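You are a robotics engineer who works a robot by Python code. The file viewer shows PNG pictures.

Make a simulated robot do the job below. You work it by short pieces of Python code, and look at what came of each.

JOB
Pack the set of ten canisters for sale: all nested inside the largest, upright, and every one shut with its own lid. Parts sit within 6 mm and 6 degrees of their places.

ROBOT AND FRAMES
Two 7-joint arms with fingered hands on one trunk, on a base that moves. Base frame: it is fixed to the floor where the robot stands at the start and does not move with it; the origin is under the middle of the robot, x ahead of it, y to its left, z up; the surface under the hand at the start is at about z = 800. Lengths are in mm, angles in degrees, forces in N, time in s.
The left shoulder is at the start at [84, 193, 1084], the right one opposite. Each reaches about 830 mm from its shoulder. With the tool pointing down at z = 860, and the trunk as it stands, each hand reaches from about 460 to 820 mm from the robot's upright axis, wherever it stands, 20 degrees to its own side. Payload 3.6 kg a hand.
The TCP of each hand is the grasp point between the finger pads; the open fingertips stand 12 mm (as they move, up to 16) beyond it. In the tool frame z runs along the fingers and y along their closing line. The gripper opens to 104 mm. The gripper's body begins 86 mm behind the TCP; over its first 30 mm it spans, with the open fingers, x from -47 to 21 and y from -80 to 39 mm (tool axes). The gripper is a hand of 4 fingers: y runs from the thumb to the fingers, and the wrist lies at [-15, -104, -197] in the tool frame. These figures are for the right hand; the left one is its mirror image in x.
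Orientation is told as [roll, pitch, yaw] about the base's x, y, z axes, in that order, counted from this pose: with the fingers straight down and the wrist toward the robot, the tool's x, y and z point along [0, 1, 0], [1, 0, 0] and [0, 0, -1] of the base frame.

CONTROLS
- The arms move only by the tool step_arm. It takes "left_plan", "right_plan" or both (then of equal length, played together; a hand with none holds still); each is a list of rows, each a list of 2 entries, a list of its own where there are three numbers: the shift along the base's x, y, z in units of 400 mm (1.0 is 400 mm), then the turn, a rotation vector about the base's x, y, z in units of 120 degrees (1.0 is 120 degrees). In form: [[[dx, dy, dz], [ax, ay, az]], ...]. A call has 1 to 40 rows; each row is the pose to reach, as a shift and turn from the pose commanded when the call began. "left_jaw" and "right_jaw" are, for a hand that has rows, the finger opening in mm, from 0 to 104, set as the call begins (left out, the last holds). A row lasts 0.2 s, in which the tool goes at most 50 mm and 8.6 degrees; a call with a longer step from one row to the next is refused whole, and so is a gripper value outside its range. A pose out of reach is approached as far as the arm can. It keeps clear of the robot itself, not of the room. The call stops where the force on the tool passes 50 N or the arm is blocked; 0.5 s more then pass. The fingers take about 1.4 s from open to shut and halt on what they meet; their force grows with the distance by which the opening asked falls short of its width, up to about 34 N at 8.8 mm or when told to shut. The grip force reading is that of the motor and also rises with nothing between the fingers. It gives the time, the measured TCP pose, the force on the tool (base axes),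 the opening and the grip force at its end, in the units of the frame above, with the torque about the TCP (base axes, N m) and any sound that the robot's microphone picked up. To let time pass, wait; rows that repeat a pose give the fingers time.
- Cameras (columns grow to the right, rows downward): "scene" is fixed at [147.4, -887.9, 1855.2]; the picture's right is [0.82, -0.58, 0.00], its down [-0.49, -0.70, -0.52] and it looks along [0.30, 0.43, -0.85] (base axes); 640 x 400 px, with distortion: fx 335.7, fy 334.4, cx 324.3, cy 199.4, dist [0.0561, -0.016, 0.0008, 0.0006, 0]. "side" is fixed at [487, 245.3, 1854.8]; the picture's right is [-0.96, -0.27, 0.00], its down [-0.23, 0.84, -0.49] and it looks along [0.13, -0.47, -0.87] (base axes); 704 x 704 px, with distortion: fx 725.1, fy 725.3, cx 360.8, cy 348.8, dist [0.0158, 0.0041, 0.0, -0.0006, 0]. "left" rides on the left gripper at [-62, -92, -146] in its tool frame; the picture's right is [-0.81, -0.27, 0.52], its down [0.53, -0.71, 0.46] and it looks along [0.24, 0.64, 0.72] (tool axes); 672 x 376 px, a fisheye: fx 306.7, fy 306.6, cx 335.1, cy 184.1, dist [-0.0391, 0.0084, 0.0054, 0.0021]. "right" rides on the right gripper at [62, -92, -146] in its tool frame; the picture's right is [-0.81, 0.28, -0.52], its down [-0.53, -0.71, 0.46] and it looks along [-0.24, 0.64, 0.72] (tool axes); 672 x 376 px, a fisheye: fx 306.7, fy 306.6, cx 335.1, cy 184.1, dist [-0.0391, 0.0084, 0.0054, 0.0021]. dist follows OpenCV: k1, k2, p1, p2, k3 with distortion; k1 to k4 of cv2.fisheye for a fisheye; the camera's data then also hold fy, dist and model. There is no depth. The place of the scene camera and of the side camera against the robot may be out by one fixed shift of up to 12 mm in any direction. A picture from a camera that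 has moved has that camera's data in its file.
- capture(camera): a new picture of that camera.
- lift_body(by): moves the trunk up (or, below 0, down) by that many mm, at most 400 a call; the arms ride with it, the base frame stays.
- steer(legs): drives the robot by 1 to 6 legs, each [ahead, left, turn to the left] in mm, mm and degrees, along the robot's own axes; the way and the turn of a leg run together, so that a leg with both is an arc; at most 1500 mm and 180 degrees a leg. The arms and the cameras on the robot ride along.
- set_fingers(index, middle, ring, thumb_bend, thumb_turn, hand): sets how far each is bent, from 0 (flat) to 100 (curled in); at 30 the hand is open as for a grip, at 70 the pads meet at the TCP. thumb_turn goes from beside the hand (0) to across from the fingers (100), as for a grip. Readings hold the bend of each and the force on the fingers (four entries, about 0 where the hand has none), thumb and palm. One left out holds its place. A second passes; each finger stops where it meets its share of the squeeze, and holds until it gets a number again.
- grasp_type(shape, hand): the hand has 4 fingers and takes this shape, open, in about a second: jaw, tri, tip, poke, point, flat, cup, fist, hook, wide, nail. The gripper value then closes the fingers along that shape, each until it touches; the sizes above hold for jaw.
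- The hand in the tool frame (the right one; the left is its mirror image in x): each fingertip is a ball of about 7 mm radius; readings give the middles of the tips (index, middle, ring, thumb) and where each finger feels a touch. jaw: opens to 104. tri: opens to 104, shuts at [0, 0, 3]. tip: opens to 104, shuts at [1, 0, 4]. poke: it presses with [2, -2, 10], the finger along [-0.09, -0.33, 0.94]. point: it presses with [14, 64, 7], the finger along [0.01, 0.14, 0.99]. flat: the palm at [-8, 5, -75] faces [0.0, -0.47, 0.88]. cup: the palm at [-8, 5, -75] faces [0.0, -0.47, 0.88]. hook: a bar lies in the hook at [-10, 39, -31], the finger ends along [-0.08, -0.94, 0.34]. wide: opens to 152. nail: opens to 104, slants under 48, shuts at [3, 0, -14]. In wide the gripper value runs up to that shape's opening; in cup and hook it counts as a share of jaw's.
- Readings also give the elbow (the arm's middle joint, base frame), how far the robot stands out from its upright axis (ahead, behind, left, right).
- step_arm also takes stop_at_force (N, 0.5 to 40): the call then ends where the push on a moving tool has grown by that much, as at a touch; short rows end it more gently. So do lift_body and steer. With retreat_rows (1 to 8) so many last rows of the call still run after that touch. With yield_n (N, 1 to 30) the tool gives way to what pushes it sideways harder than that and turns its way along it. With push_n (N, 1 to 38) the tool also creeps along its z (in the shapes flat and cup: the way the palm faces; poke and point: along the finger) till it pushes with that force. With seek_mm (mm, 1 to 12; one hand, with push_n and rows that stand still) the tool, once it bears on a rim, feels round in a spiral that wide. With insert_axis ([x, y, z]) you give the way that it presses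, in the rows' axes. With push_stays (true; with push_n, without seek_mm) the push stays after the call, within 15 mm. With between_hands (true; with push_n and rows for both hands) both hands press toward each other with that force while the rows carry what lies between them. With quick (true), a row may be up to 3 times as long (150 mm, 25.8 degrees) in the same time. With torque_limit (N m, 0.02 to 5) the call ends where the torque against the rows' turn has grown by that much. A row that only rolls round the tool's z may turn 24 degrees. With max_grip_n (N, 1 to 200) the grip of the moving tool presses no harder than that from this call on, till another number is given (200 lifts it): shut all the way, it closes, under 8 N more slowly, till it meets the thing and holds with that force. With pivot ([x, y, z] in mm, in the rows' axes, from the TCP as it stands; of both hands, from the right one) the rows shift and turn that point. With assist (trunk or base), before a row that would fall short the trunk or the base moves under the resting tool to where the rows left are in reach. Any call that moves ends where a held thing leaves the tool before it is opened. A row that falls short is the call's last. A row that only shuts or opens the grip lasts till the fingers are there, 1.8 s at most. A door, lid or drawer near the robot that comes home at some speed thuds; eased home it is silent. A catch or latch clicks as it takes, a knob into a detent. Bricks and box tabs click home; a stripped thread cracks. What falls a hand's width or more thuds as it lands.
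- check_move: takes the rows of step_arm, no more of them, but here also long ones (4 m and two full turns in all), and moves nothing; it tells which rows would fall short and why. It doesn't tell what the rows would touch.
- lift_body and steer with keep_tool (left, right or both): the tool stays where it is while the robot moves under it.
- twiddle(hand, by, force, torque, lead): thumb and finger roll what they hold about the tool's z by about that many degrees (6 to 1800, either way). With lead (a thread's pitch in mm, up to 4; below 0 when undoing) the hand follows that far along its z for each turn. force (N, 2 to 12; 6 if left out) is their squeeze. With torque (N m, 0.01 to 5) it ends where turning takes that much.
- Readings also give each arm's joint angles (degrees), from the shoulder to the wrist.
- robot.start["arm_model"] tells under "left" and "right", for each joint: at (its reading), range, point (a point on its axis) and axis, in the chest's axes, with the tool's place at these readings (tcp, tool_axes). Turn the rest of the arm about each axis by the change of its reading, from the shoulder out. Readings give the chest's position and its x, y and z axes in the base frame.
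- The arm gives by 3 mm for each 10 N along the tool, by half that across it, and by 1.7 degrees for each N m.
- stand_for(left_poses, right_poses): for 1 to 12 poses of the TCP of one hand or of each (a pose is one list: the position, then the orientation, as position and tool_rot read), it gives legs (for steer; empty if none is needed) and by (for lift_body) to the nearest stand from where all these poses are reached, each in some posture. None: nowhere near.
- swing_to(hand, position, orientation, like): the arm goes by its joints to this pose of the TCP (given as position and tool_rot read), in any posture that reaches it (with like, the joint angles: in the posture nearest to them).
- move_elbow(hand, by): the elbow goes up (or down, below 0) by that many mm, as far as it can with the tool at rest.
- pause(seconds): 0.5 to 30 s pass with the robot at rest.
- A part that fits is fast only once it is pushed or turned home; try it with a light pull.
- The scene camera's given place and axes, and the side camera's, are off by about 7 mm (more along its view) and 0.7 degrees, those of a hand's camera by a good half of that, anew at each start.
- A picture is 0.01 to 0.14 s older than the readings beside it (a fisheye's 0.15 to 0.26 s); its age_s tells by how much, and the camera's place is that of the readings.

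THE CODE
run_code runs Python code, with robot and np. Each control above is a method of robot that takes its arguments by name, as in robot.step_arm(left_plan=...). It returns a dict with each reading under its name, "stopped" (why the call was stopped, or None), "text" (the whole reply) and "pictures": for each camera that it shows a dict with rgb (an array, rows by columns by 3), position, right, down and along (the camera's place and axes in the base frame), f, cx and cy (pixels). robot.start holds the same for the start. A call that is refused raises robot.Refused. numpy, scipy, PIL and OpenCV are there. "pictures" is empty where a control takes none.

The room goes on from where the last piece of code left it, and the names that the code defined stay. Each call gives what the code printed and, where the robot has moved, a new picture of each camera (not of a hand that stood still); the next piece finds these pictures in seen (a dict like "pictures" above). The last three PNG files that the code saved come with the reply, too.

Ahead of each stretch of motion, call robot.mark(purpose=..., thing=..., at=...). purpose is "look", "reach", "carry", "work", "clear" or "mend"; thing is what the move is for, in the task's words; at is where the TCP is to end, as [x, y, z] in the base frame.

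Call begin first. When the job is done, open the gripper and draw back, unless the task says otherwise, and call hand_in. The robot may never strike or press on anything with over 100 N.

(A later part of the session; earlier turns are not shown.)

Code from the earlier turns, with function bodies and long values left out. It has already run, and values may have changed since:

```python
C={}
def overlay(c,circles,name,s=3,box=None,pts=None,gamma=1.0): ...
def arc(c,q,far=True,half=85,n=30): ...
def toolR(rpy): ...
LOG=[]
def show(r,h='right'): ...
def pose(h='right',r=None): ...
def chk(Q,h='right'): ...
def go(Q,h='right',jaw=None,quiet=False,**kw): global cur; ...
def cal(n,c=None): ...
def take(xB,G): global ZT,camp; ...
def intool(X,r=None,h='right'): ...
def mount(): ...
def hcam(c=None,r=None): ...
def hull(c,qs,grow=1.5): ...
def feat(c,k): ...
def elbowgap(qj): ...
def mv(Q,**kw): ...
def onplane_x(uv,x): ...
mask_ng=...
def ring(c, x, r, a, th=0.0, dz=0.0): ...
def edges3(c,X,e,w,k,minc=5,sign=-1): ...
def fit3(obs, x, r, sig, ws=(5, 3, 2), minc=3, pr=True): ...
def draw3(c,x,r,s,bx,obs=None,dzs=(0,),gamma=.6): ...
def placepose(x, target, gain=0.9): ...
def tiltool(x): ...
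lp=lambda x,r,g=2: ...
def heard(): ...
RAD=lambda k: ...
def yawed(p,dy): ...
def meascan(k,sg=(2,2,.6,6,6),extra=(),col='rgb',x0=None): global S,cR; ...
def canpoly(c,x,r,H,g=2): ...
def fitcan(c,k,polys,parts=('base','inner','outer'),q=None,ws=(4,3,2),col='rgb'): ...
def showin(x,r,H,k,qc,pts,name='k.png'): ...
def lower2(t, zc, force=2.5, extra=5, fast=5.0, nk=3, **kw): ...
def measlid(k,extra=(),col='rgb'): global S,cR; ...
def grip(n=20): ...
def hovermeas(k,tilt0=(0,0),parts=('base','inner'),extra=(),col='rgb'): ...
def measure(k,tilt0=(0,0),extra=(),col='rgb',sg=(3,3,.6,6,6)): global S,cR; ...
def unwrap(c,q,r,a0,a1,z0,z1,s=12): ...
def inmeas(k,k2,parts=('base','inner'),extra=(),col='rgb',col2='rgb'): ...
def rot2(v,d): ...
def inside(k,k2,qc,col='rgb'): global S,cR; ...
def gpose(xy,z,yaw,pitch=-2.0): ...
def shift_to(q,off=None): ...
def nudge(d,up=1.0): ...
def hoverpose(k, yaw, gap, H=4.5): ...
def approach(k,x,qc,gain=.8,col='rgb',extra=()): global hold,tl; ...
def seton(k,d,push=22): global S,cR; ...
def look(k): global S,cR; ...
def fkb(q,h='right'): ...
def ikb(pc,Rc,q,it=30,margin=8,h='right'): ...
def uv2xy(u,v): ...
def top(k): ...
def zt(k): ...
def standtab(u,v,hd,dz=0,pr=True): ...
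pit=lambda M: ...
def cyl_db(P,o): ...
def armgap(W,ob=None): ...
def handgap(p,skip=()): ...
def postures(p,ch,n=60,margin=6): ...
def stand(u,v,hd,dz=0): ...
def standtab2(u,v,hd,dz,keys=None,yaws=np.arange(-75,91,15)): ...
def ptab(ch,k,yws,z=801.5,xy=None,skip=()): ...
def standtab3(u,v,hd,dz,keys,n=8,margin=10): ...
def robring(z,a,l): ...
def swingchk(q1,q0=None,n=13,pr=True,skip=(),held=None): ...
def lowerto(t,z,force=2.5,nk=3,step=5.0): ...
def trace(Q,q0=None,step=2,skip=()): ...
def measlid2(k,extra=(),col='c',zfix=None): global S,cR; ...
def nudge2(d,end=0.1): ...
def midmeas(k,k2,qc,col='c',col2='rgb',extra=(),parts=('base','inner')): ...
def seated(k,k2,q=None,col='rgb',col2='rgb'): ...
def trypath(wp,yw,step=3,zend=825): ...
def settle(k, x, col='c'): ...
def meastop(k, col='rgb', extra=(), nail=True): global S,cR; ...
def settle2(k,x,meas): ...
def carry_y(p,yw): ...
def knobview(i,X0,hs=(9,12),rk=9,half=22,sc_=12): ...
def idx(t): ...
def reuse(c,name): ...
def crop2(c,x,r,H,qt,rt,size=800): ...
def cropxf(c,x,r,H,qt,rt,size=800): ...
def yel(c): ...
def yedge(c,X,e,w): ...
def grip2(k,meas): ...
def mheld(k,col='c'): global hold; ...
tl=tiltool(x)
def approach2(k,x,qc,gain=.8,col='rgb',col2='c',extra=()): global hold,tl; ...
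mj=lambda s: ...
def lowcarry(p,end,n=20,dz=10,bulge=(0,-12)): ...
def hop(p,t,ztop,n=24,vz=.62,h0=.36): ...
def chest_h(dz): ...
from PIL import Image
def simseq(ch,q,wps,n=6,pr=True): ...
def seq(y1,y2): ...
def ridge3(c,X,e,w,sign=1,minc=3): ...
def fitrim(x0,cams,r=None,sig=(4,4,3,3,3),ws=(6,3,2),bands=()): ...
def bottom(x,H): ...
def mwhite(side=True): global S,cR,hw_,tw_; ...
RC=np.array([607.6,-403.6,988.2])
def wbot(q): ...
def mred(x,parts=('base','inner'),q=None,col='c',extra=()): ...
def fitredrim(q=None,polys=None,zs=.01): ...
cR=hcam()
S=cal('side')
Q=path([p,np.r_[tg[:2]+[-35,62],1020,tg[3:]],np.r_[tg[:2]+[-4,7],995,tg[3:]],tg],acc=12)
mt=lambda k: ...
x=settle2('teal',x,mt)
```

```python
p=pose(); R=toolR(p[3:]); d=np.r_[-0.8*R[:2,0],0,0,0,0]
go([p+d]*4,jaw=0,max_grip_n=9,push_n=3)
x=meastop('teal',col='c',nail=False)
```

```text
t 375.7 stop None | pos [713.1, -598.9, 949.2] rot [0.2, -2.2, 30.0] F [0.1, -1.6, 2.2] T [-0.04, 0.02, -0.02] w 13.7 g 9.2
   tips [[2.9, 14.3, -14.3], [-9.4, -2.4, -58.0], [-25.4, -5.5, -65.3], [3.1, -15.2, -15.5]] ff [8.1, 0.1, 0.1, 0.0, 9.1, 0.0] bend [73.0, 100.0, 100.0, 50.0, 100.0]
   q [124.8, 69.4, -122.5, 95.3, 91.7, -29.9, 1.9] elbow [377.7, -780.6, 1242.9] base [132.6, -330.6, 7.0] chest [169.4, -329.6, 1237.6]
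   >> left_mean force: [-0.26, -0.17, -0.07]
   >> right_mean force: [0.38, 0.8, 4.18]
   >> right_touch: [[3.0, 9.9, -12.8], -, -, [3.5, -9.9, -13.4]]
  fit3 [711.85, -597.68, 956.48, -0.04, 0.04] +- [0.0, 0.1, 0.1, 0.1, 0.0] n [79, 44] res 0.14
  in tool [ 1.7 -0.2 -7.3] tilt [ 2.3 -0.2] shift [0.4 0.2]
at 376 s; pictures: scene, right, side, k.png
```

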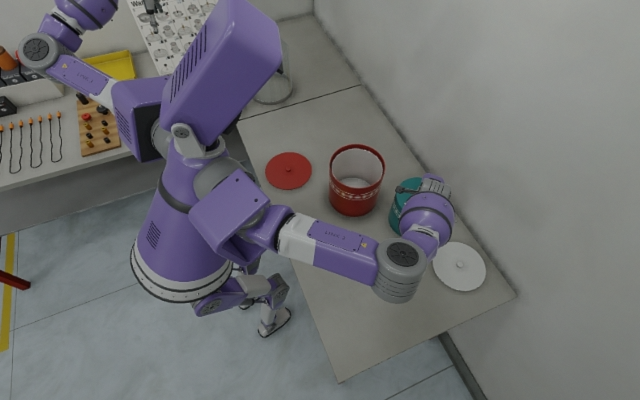

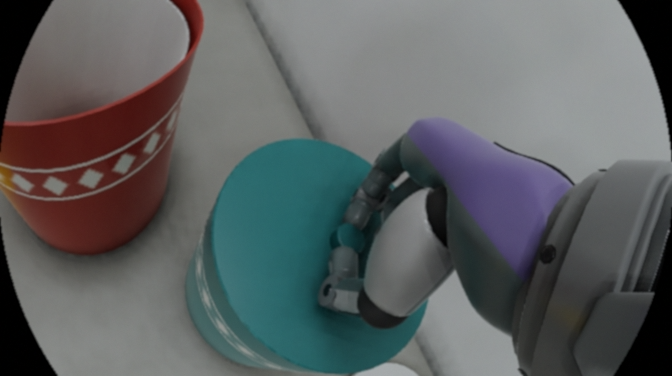

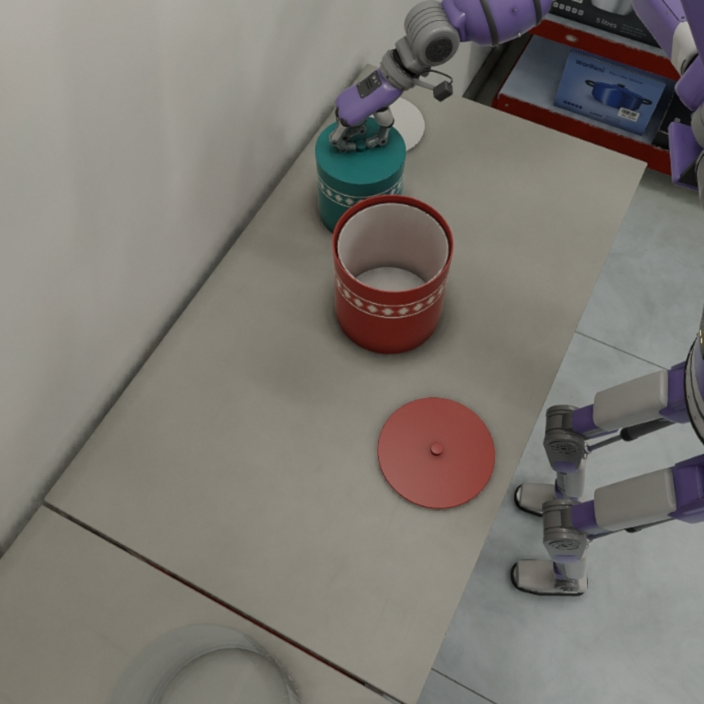

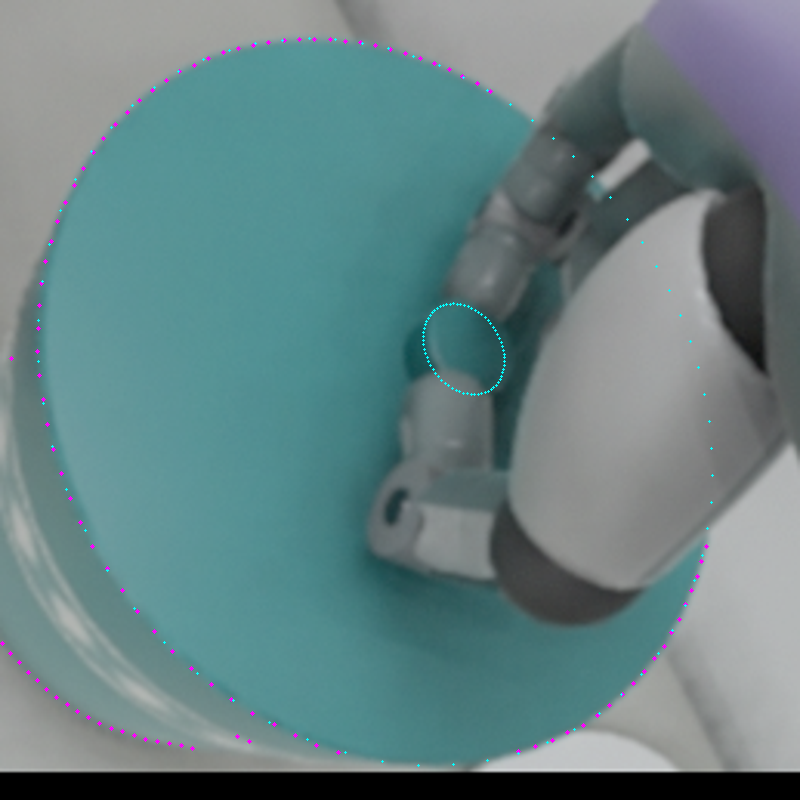

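```python
robot.mark(purpose='carry',thing='teal canister with the smaller ones inside',at=[608.,-405.,954.])
p=pose(); go([p+[0,0,z,0,0,0] for z in (0,0,.5,1.5,3,5,7.5,9.5,11,11.5,11.5,11.5)],jaw=0,max_grip_n=200)
hold=np.array([2,-.3,-6.5]); x,r_,H,b,ob=meascan('teal',sg=(2,2,2,4,4),col='c')
Image.fromarray(draw3(cR,x,r_,3,(170,120,450,376),np.vstack([o[2] for o in ob]))).save('k.png')
```

```text
t 378.3 stop None | pos [713.8, -599.0, 960.2] rot [0.2, -2.3, 30.1] F [-0.4, -0.3, -10.3] T [0.04, -0.04, 0.01] w 9.4 g 34.2
   tips [[2.9, 13.2, -13.1], [-8.9, -2.1, -57.6], [-25.4, -3.9, -65.7], [3.1, -14.4, -13.5]] ff [27.4, 0.0, 0.0, 0.1, 27.2, 0.0] bend [73.0, 100.0, 100.0, 50.0, 100.0]
   q [125.8, 70.1, -121.5, 95.8, 92.0, -31.7, 1.6] elbow [369.8, -784.1, 1244.7] base [132.6, -330.6, 7.0] chest [169.1, -329.2, 1236.5]
   >> left_mean force: [-0.1, -0.15, -0.47]
   >> right_mean force: [-0.47, -0.2, -9.83]
   >> right_touch: [[1.5, 8.0, -9.4], -, -, [1.6, -10.2, -12.2]]
  fit3 [712.25, -597.74, 965.95, 0.31, -0.44] +- [0.1, 0.1, 0.1, 0.1, 0.0] n [79, 42] res 0.15
  in tool [ 1.9 -0.5 -5.8] tilt [ 1.8 -0.2] bottom [ 713.4 -596.9  812.9]
at 378 s; pictures: scene, right, side, k.png
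```

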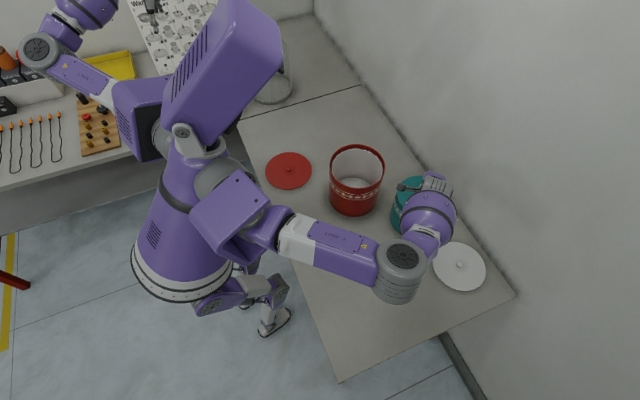

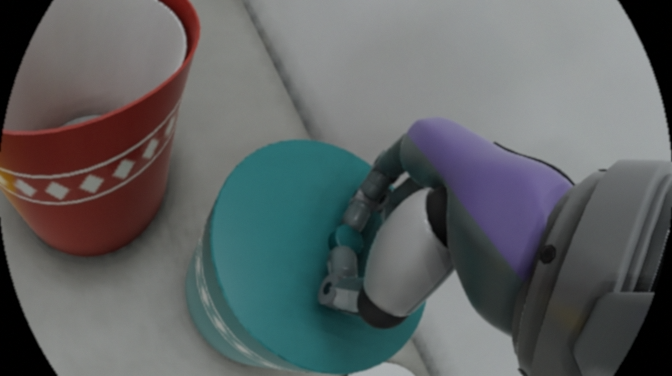

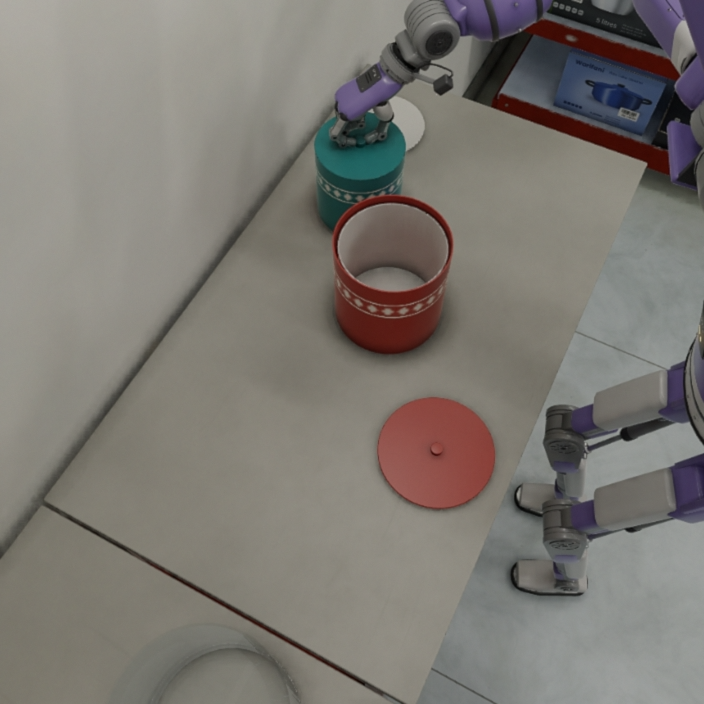

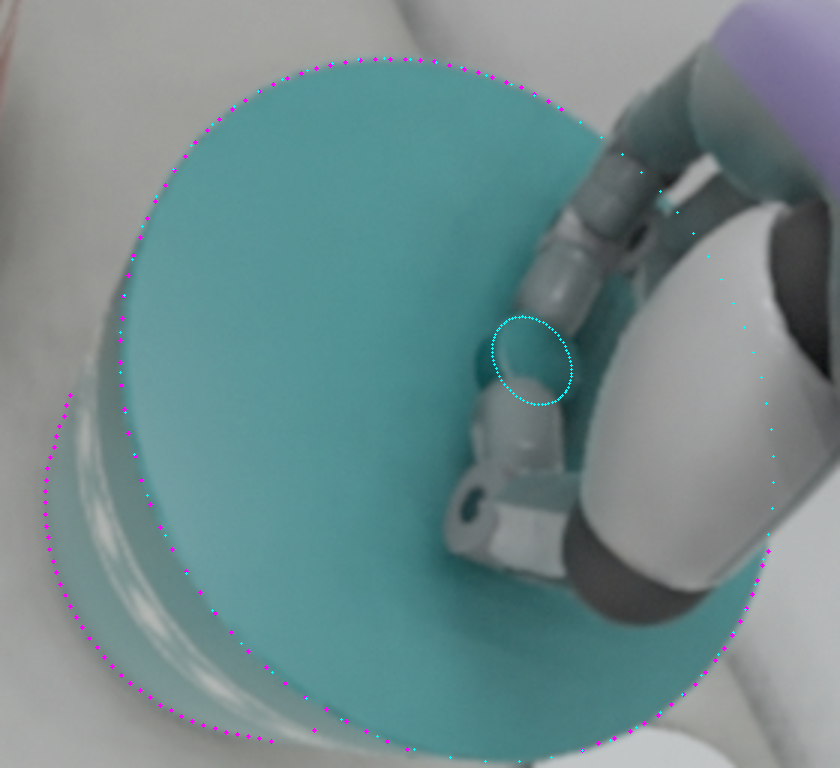

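```python
def mteal():
    global hold,tl
    x,r_,H,b,ob=meascan('teal',sg=(2,2,2,4,4),col='c'); hold=intool(x); tl=tiltool(x); print('  hold',np.round(hold,2))
    Image.fromarray(draw3(cR,x,r_,3,(170,120,450,376),np.vstack([o[2] for o in ob]))).save('k.png'); return x
print(np.round(intool(x),2)); hold=intool(x)
cur=robot.pause(seconds=2); show(cur,'right'); x=mteal()
```

```text
[ 1.9 -0.5 -5.8]
t 380.3 stop None | pos [713.2, -598.8, 958.9] rot [0.2, -2.2, 30.1] F [0.0, 0.1, -10.2] T [-0.01, -0.02, -0.03] w 9.4 g 33.6
   tips [[2.9, 13.2, -13.1], [-8.9, -2.1, -57.6], [-25.4, -3.9, -65.7], [3.1, -14.4, -13.5]] ff [27.3, 0.0, 0.0, 0.1, 27.4, 0.1] bend [73.0, 100.0, 100.0, 50.0, 100.0]
   q [125.7, 70.0, -121.6, 95.7, 92.0, -31.6, 1.6] elbow [375.2, -786.0, 1242.9] base [132.6, -330.6, 7.0] chest [169.2, -329.2, 1236.5]
   >> left_mean force: [0.08, 0.02, 0.11]
   >> right_mean force: [-0.01, -0.1, -10.38]
   >> right_touch: [[2.8, 8.2, -8.7], -, -, [2.0, -10.1, -12.4]]
  fit3 [711.65, -597.5, 964.61, 0.16, -0.24] +- [0.1, 0.1, 0.1, 0.1, 0.0] n [79, 43] res 0.16
  in tool [ 1.9 -0.5 -5.7] tilt [ 1.9 -0.2] bottom [ 712.3 -597.1  811.5]
  hold [ 1.9 -0.5 -5.7]
at 380 s; pictures: scene, side, k.png
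```

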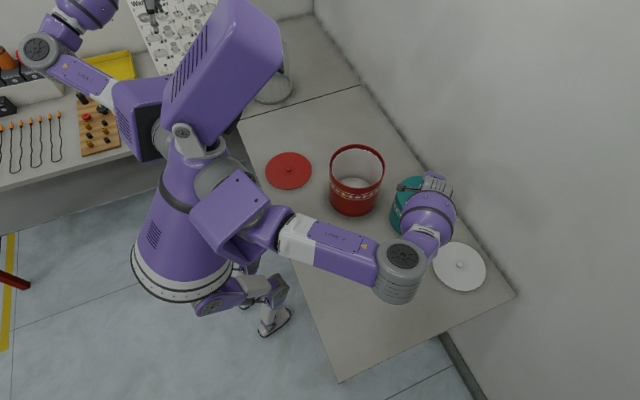

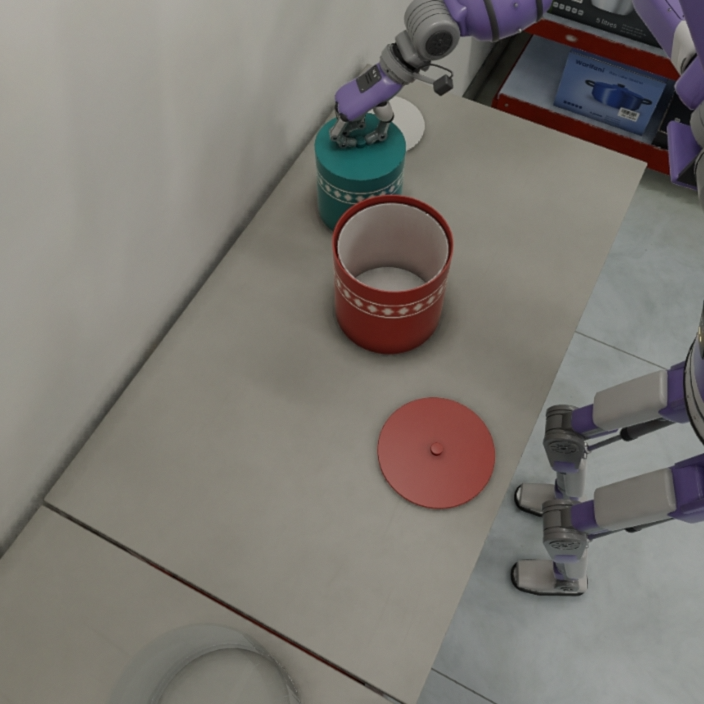

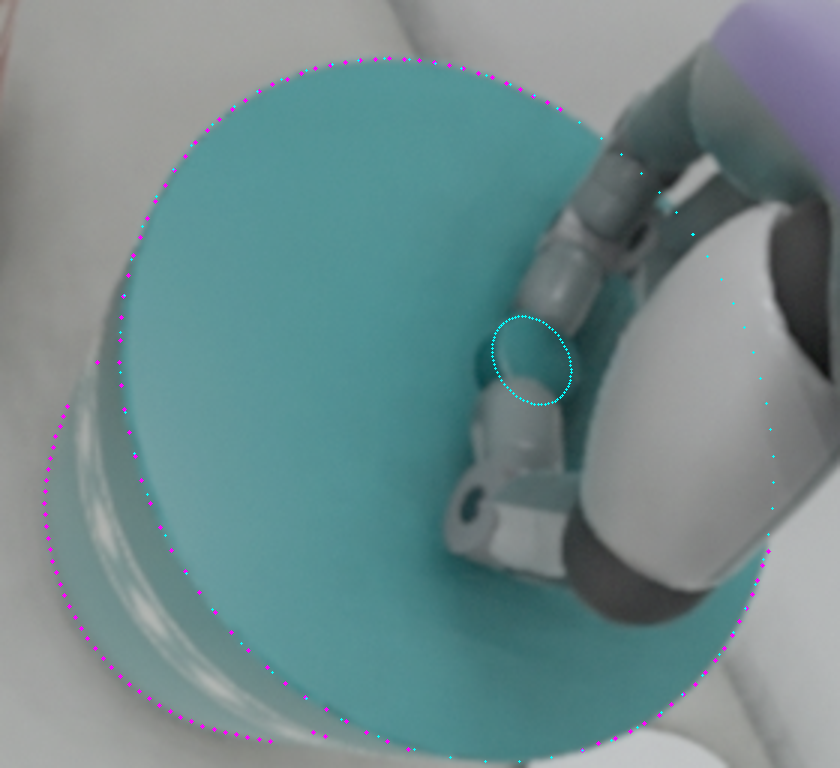

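```python
p=pose(); n=12; s=np.arange(1,n+1)/n; Q=np.tile(p,(n+1,1)); Q[:n,2]+=60*(s-np.sin(2*np.pi*s)/(2*np.pi)); Q[n]=Q[n-1]
go(Q); x=mteal()
```

```text
t 383.1 stop None | pos [713.1, -600.0, 1019.0] rot [0.2, -2.2, 30.1] F [0.0, -0.3, -9.9] T [0.01, -0.07, 0.03] w 9.3 g 34.2
   tips [[2.9, 13.2, -13.1], [-8.9, -2.1, -57.6], [-25.4, -3.9, -65.7], [3.1, -14.4, -13.5]] ff [27.9, 0.0, 0.0, 0.0, 27.9, 0.0] bend [73.0, 100.0, 100.0, 50.0, 100.0]
   q [131.2, 72.2, -116.9, 97.9, 93.9, -41.4, 1.3] elbow [363.8, -790.2, 1255.0] base [132.6, -330.6, 7.0] chest [169.2, -329.2, 1236.5]
   >> right_touch: [[2.0, 8.5, -8.7], -, -, [3.1, -9.9, -12.1]]
  fit3 [711.41, -598.58, 1024.53, 0.26, -0.29] +- [0.0, 0.1, 0.1, 0.1, 0.0] n [80, 44] res 0.11
  in tool [ 2.1 -0.5 -5.5] tilt [ 1.8 -0.1] bottom [ 712.2 -597.9  871.4]
  hold [ 2.1 -0.5 -5.5]
at 383 s; pictures: scene, right, side, k.png
```

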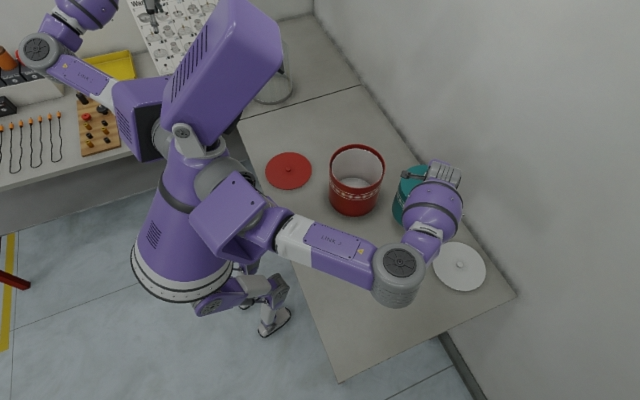

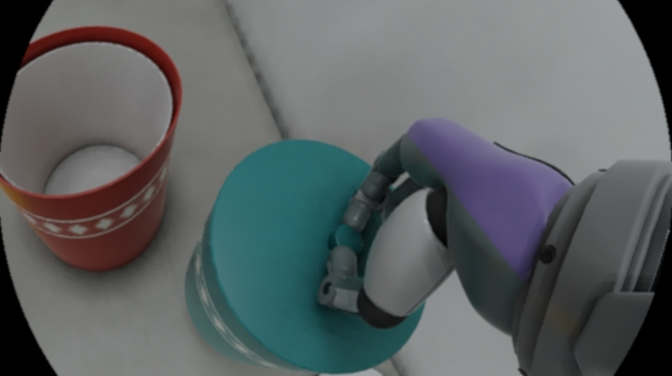

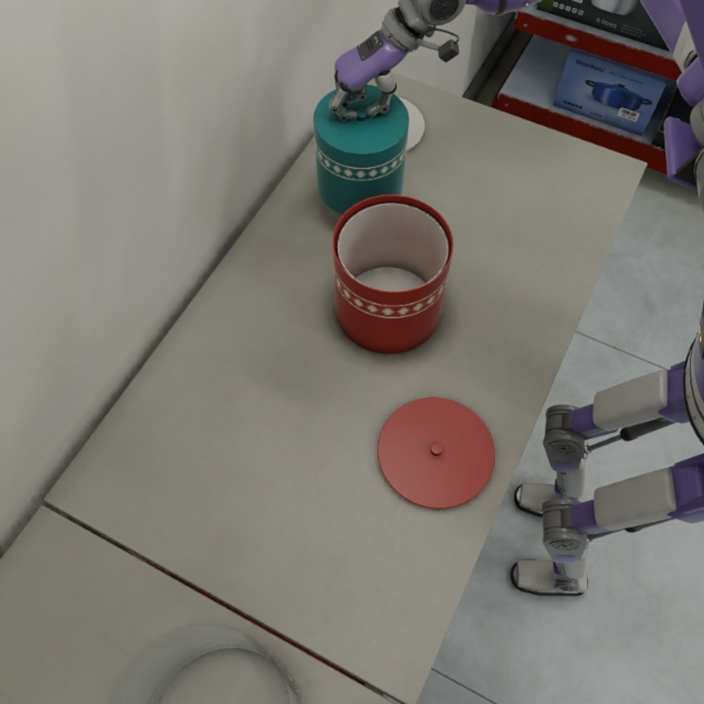

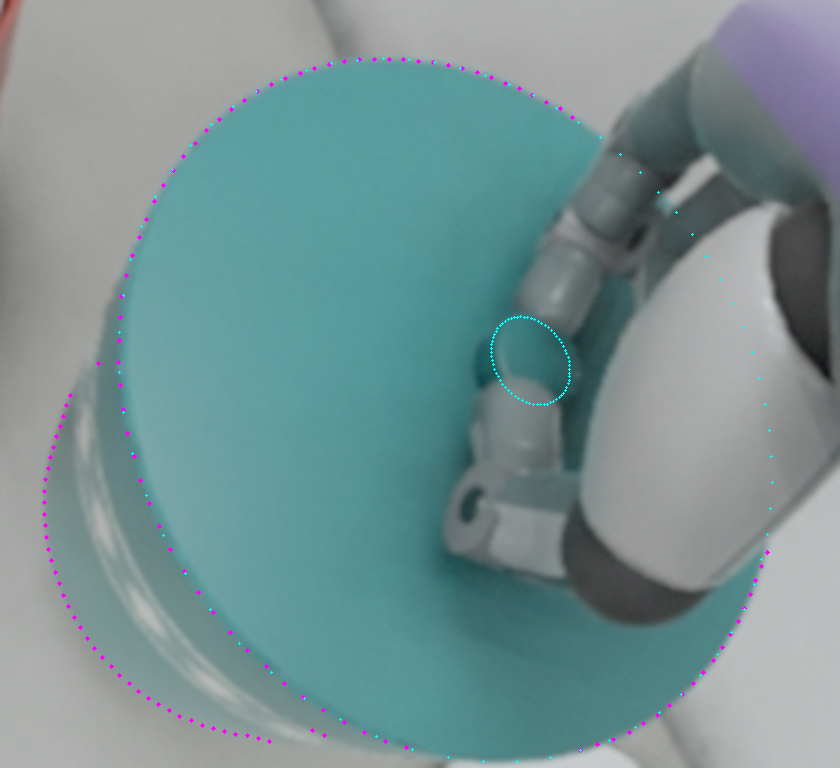

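```python
HT=C['teal'][2]-ZT+2.3; p=pose(); cy=lambda s:(lambda u:u-np.sin(2*np.pi*u)/(2*np.pi))(np.clip(s,0,1))
t=p.copy(); t[:2]+=np.array([607.5,-404.3])-bottom(x,HT)[:2]; t[2]+=RC[2]+15-bottom(x,HT)[2]
n=32; s=np.arange(1,n+1)/n; Q=np.tile(p,(n,1)); Q[:,2]+=(t[2]-p[2])*cy(s/.56); Q[:,:2]+=np.outer(cy((s-.26)/.74),t[:2]-p[:2])
off=bottom(x,HT)-p[:3]
for q in Q[8:22]:
    b=q[:3]+off; print(np.round(b),'side',round(np.hypot(*(b[:2]-RC[:2]))-166),'over',round(b[2]-RC[2]))
print(np.abs(np.diff(Q[:,:3],axis=0)).max(0)); trace(Q,step=6,skip=('teal',)); chk(Q)
```

```text
[ 712. -598.  938.] side 55 over -50
[ 712. -597.  952.] side 54 over -36
[ 711. -596.  966.] side 53 over -22
[ 710. -593.  978.] side 49 over -10
[ 707. -589.  988.] side 44 over 0
[ 704. -582.  995.] side 37 over 7
[ 699. -573. 1000.] side 27 over 11
[ 693. -563. 1002.] side 15 over 14
[ 686. -550. 1003.] side 0 over 15
[ 678. -535. 1003.] side -16 over 15
[ 670. -520. 1003.] side -34 over 15
[ 661. -504. 1003.] side -52 over 15
[ 652. -487. 1003.] side -71 over 15
[ 644. -472. 1003.] side -89 over 15
[ 8.8 16.3 14.6]
0 [ 713 -600 1019    0   -2   30] q [ 131   72 -117   97   94  -42    1] elb [ 365 -790 1256] e 0.0 arm 206 hand (127, 'red')
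6 [ 713 -600 1057    0   -2   30] q [ 135   72 -115   97   96  -47    1] elb [ 362 -791 1265] e 0.2 arm 244 hand (145, 'red')
12 [ 708 -591 1135    0   -2   30] q [ 143   71 -111   97  100  -58    2] elb [ 362 -787 1286] e 0.2 arm 319 hand (193, 'red')
18 [ 671 -522 1151    0   -2   30] q [ 147   68 -110  109   93  -60   19] elb [ 367 -781 1300] e 0.0 arm 317 hand (174, 'red')
24 [ 623 -434 1151    0   -2   30] q [ 148   60 -110  122   86  -60   42] elb [ 392 -755 1326] e 0.3 arm 305 hand (169, 'red')
30 [ 608 -407 1151    0   -2   30] q [ 149   56 -109  125   84  -61   49] elb [ 403 -741 1338] e 0.0 arm 304 hand (169, 'red')
31 [ 608 -406 1151    0   -2   30] q [ 149   56 -109  125   84  -61   49] elb [ 403 -741 1338] e 0.1 arm 304 hand (169, 'red')
check: every row is in reach
at 383 s; pictures: scene, side
```

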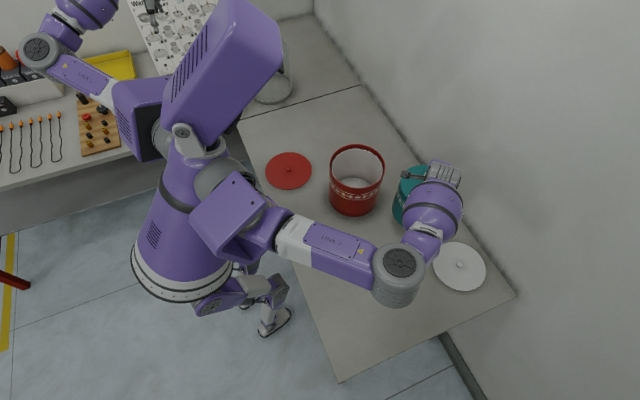

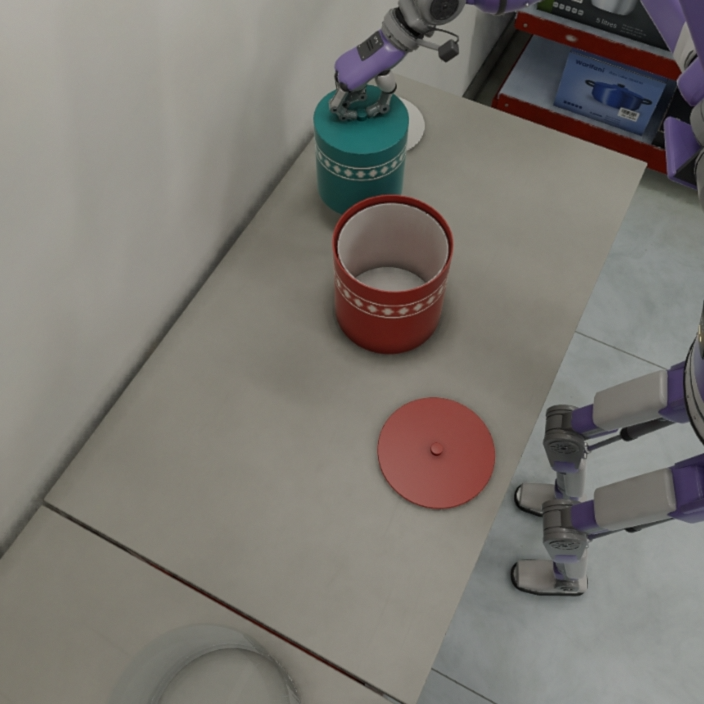

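```python
Q2=np.vstack([Q,np.tile(Q[-1],(4,1))]); i=np.arange(len(Q2)); Q2[:,2]-=14*cy((i-27)/7.)
go(Q2); x=mteal()
b=bottom(x,HT)
xb,ob=fit3([(S,'c',[],arc(S,b,False,80,60),0,0)],np.r_[b,x[3:]],RAD('teal'),[3,3,.01,.01,.01],ws=(5,3,3))
showin(x,RAD('teal'),HT,'white',np.array(C['white'][:3]),None,'a.png'); print('bottom-white',b[:2]-C['white'][:2],xb[:2]-C['white'][:2])
```

```text
t 390.5 stop None | pos [608.1, -404.8, 1136.7] rot [0.2, -2.2, 30.1] F [-0.7, 0.0, -9.3] T [0.02, -0.04, 0.0] w 9.3 g 34.1
   tips [[2.9, 13.2, -13.1], [-8.9, -2.1, -57.6], [-25.4, -3.9, -65.7], [4.3, -15.2, -14.2]] ff [28.0, 0.1, 0.0, 0.1, 28.1, 0.0] bend [73.0, 100.0, 100.0, 50.0, 100.0]
   q [149.3, 56.3, -111.7, 125.8, 82.2, -58.9, 51.2] elbow [402.8, -741.0, 1337.3] base [132.6, -330.6, 7.0] chest [172.2, -327.8, 1234.3]
   >> right_touch: [[2.5, 8.0, -9.2], -, -, [2.7, -9.9, -11.9]]
  fit3 [606.01, -402.99, 1142.08, 0.81, -0.37] +- [0.1, 0.1, 0.1, 0.1, 0.0] n [80, 37] res 0.21
  in tool [ 2.6 -0.7 -5.4] tilt [1.5 0.3] bottom [ 607.  -400.8  989. ]
  hold [ 2.6 -0.7 -5.4]
  fit3 [607.25, -402.57, 989.01, 0.81, -0.37] +- [0.2, 0.1, 0.0, 0.0, 0.0] n [60] res 0.12
bottom-white [-1.   4.1] [-0.7  2.3]
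at 391 s; pictures: scene, right, side, k.png, a.png
```

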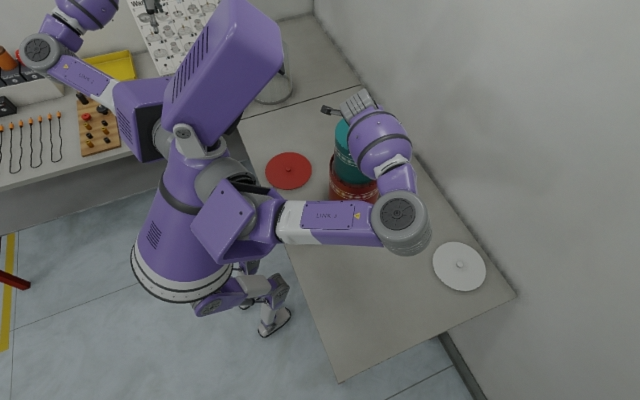

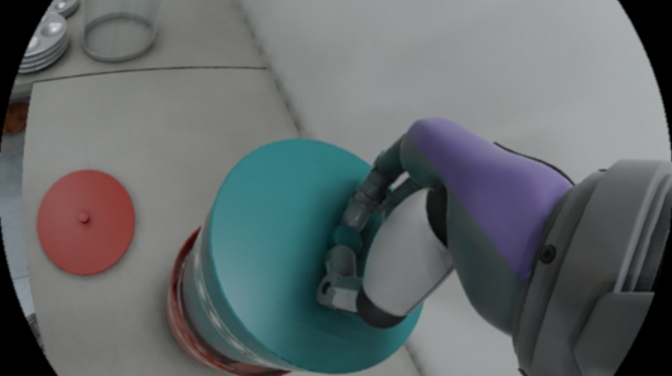

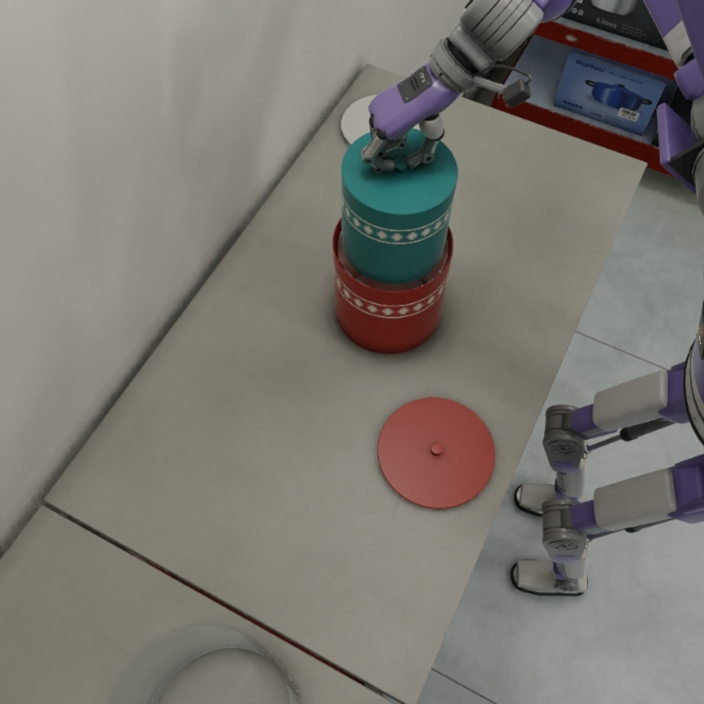

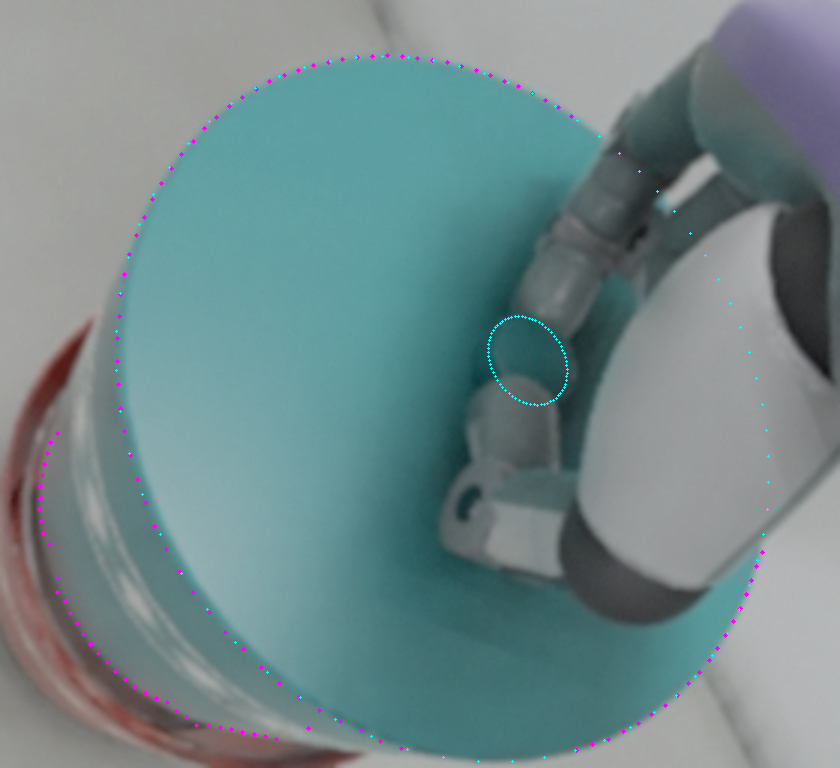

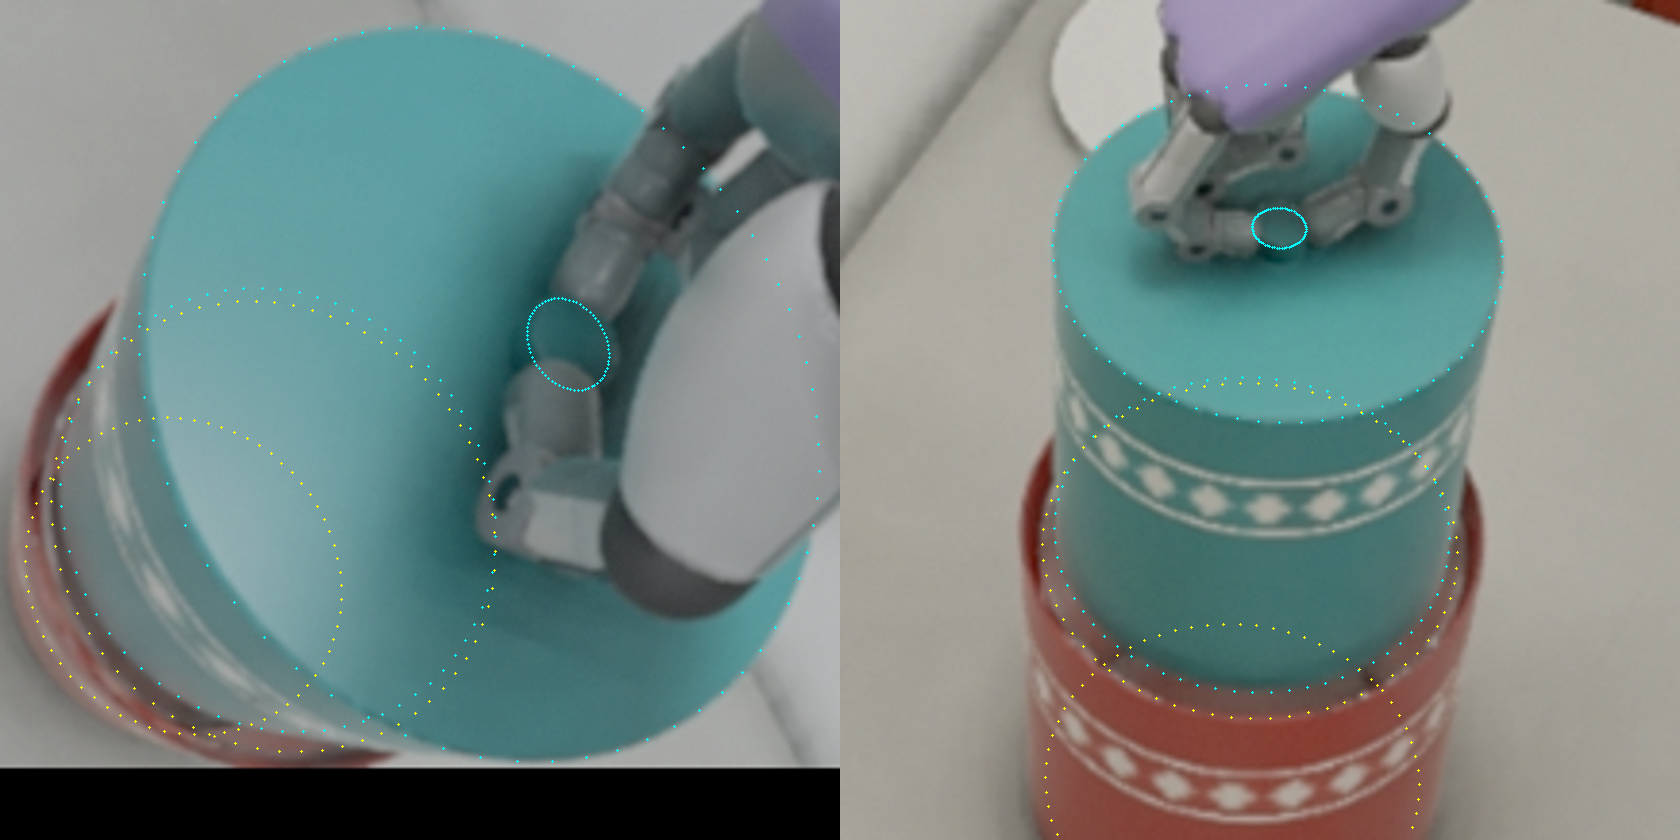

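```python
p=pose(); t=p+[.7,-2.8,0,0,0,0]
zz=np.cumsum([.6,1.6,3,4,4.5,4.5,4.5,4.5]); k_=cy(np.arange(1,9)/4); Q=p+np.outer(k_,t-p); Q[:,2]=p[2]-zz
r=go(Q,stop_at_force=3)
if r['stopped']: raise RuntimeError('touch')
x=mteal(); b=bottom(x,HT); print('bottom-white',b[:2]-C['white'][:2],'top-white',x[:2]-C['white'][:2])
p=pose(); t=p.copy(); t[:2]+=np.array([607.2,-404.0])-(x[:2]+b[:2])/2; t[2]-=b[2]-(ZT+4.6)-20
n=17; s=np.arange(1,n+1)/n; Q=p+np.outer(cy(s*2),t-p); Q[:,2]=p[2]+(t[2]-p[2])*cy(s)
go(np.vstack([Q,Q[-1:]]))
cR=hcam(); S=cal('side')
Image.fromarray(overlay(cR,[],None,3,(130,80,480,376),gamma=.7)).save('a.png')
```

```text
t 393.4 stop None | pos [609.1, -408.0, 1108.8] rot [0.2, -2.2, 30.1] F [0.9, 0.6, -10.2] T [-0.03, -0.02, 0.01] w 9.3 g 34.0
   tips [[2.9, 13.2, -13.1], [-8.9, -2.1, -57.6], [-25.4, -3.9, -65.7], [4.3, -15.2, -14.2]] ff [28.1, 0.1, 0.1, 0.0, 28.1, 0.1] bend [73.0, 100.0, 100.0, 50.0, 100.0]
   q [144.9, 57.5, -113.1, 127.4, 76.3, -56.9, 53.2] elbow [406.6, -745.5, 1322.9] base [132.6, -330.6, 7.0] chest [170.7, -328.9, 1238.3]
   >> right_touch: [[2.6, 8.8, -10.2], -, -, [3.4, -10.3, -12.5]]
  fit3 [606.26, -406.38, 1114.59, 0.52, 1.49] +- [0.1, 0.1, 0.2, 0.1, 0.1] n [75, 22] res 0.52
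  in tool [ 2.8 -1.4 -5.8] tilt [3.2 1. ] bottom [ 602.3 -405.   961.5]
  hold [ 2.8 -1.4 -5.8]
bottom-white [-5.7 -0.1] top-white [-1.7 -1.5]
t 397.4 stop None | pos [611.4, -406.4, 978.5] rot [0.2, -2.2, 30.1] F [0.2, -0.5, -10.2] T [0.02, 0.01, 0.01] w 9.3 g 33.9
   tips [[2.9, 13.2, -13.1], [-8.9, -2.1, -57.6], [-25.4, -3.9, -65.7], [1.7, -14.8, -14.5]] ff [29.4, 0.1, 0.0, 0.0, 29.2, 0.1] bend [73.0, 100.0, 100.0, 50.0, 100.0]
   q [127.7, 55.4, -120.9, 127.3, 47.8, -48.2, 67.7] elbow [432.6, -733.8, 1268.2] base [132.6, -330.5, 7.0] chest [169.5, -328.0, 1237.8]
   >> right_touch: [[1.8, 8.4, -8.5], -, -, [2.1, -9.8, -12.5]]
at 398 s; pictures: scene, right, side, k.png, a.png
```

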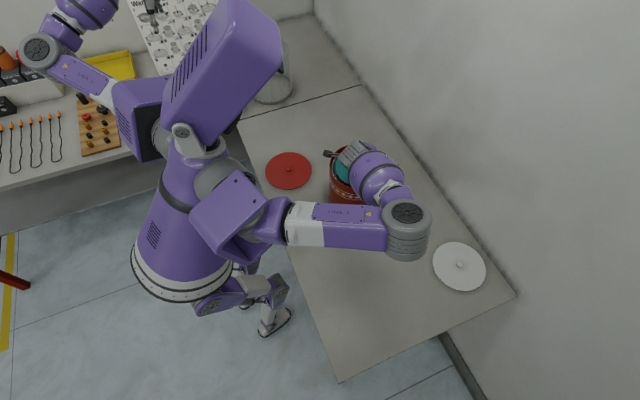

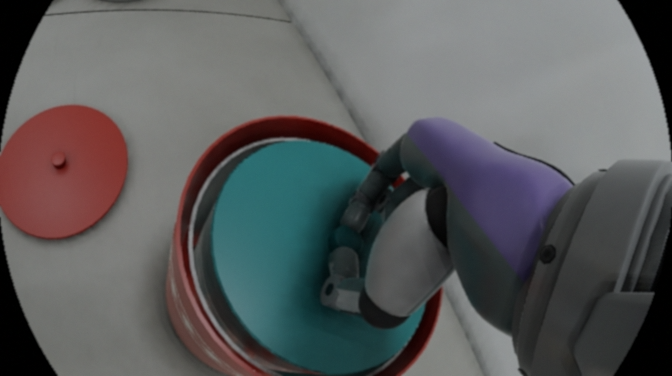

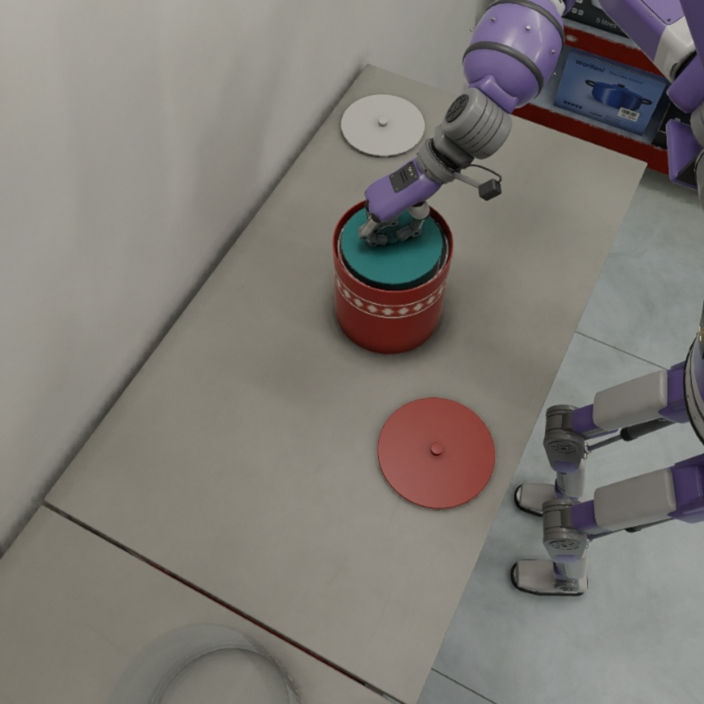

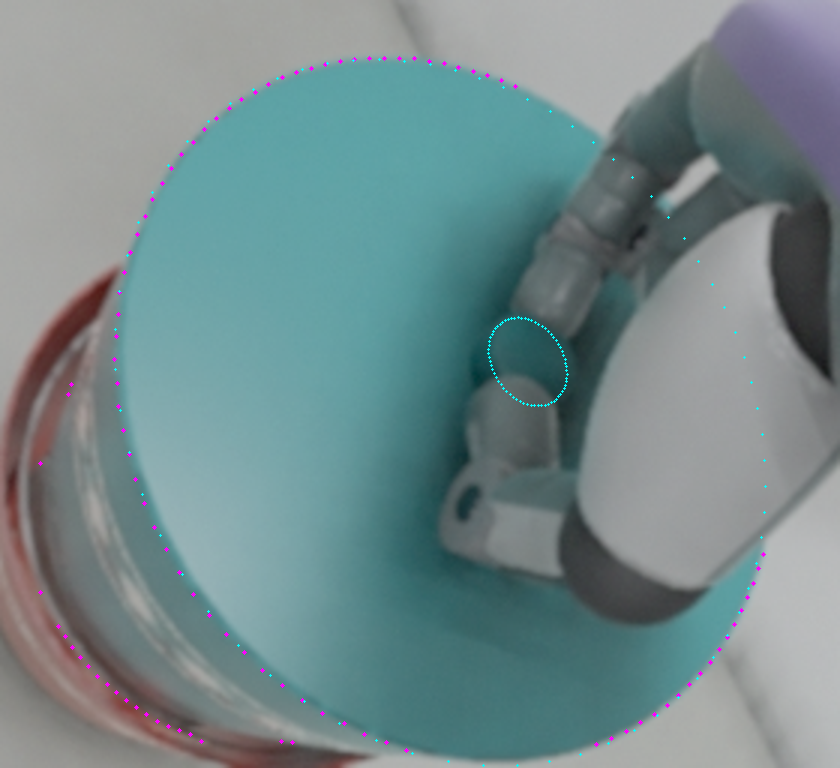

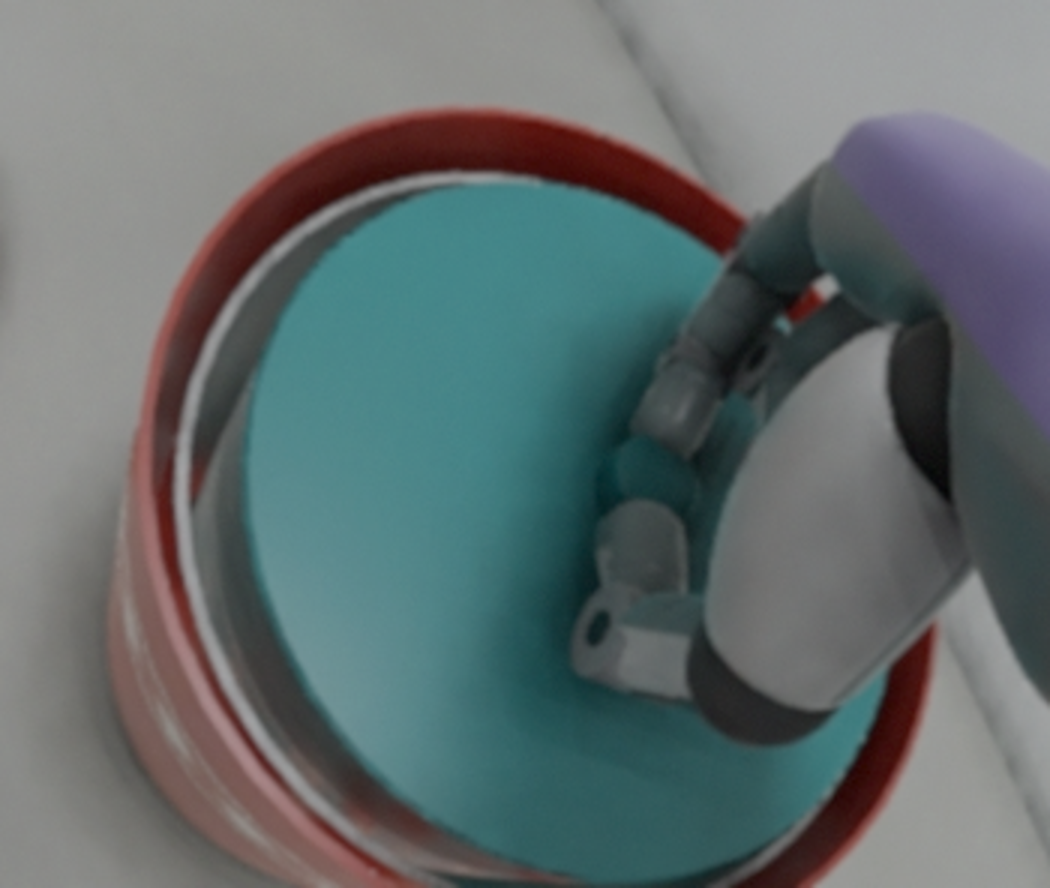

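```python
def mnest(zt=None,top='teal',mask=None,sg=(2,2,1.5,1,1),x0=None,col='c'):
    global cR,S
    cR=hcam(); S=cal('side'); mask=mask_ng if mask is None else mask; p=pose()
    x0=np.r_[p[:3]+toolR(p[3:])@hold,0,0] if x0 is None else x0
    x,ob=fit3([(cR,col,mask,arc(cR,x0,True,110,80),0,0),(cR,'rgb',mask,arc(cR,x0,False,70,50),0,0)],x0,RAD(top)+.1,sg,ws=(4,3,2)); print('  in tool',intool(x),tiltool(x))
    pl=mask+[lp(x,RAD(top),1.5)]
    xw,ob1=fitrim(np.r_[C['white'][:2],974.3,0,0],[(cR,pl)],sig=(3,3,.5,.05,.05),ws=(4,3,2))
    xr,ob2=fitredrim(polys=pl,zs=.5)
    print('  teal-white',x[:2]-xw[:2],'teal-red',x[:2]-xr[:2],'white-red',xw[:2]-xr[:2],'z',x[2]-xw[2])
    showin(x,RAD(top),0,'red',xr[:3],np.vstack([o[2] for o in ob+ob1+ob2])); return x,xw,xr
hold=np.array([2.2,-.6,-5.4]); x,xw,xr=mnest()
```

```text
fit3 [610.88, -405.7, 984.1, 0.27, 0.09] +- [0.1, 0.1, 0.1, 0.1, 0.1] n [45, 39] res 0.13
  in tool [ 0.9  0.1 -5.6] [2.1 0.1]
  rim [606.85, -403.69, 976.59, -0.01, 0.0] +- [0.1, 0.1, 0.2, 0.0, 0.0] n [54] res 0.08
  fit3 [607.19, -401.83, 990.41, -0.0, -0.0] +- [0.3, 0.1, 0.1, 0.0, 0.0] n [40] res 0.06
  teal-white [ 4. -2.] teal-red [ 3.7 -3.9] white-red [-0.3 -1.9] z 7.510226716633156
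at 398 s; pictures: k.png
```

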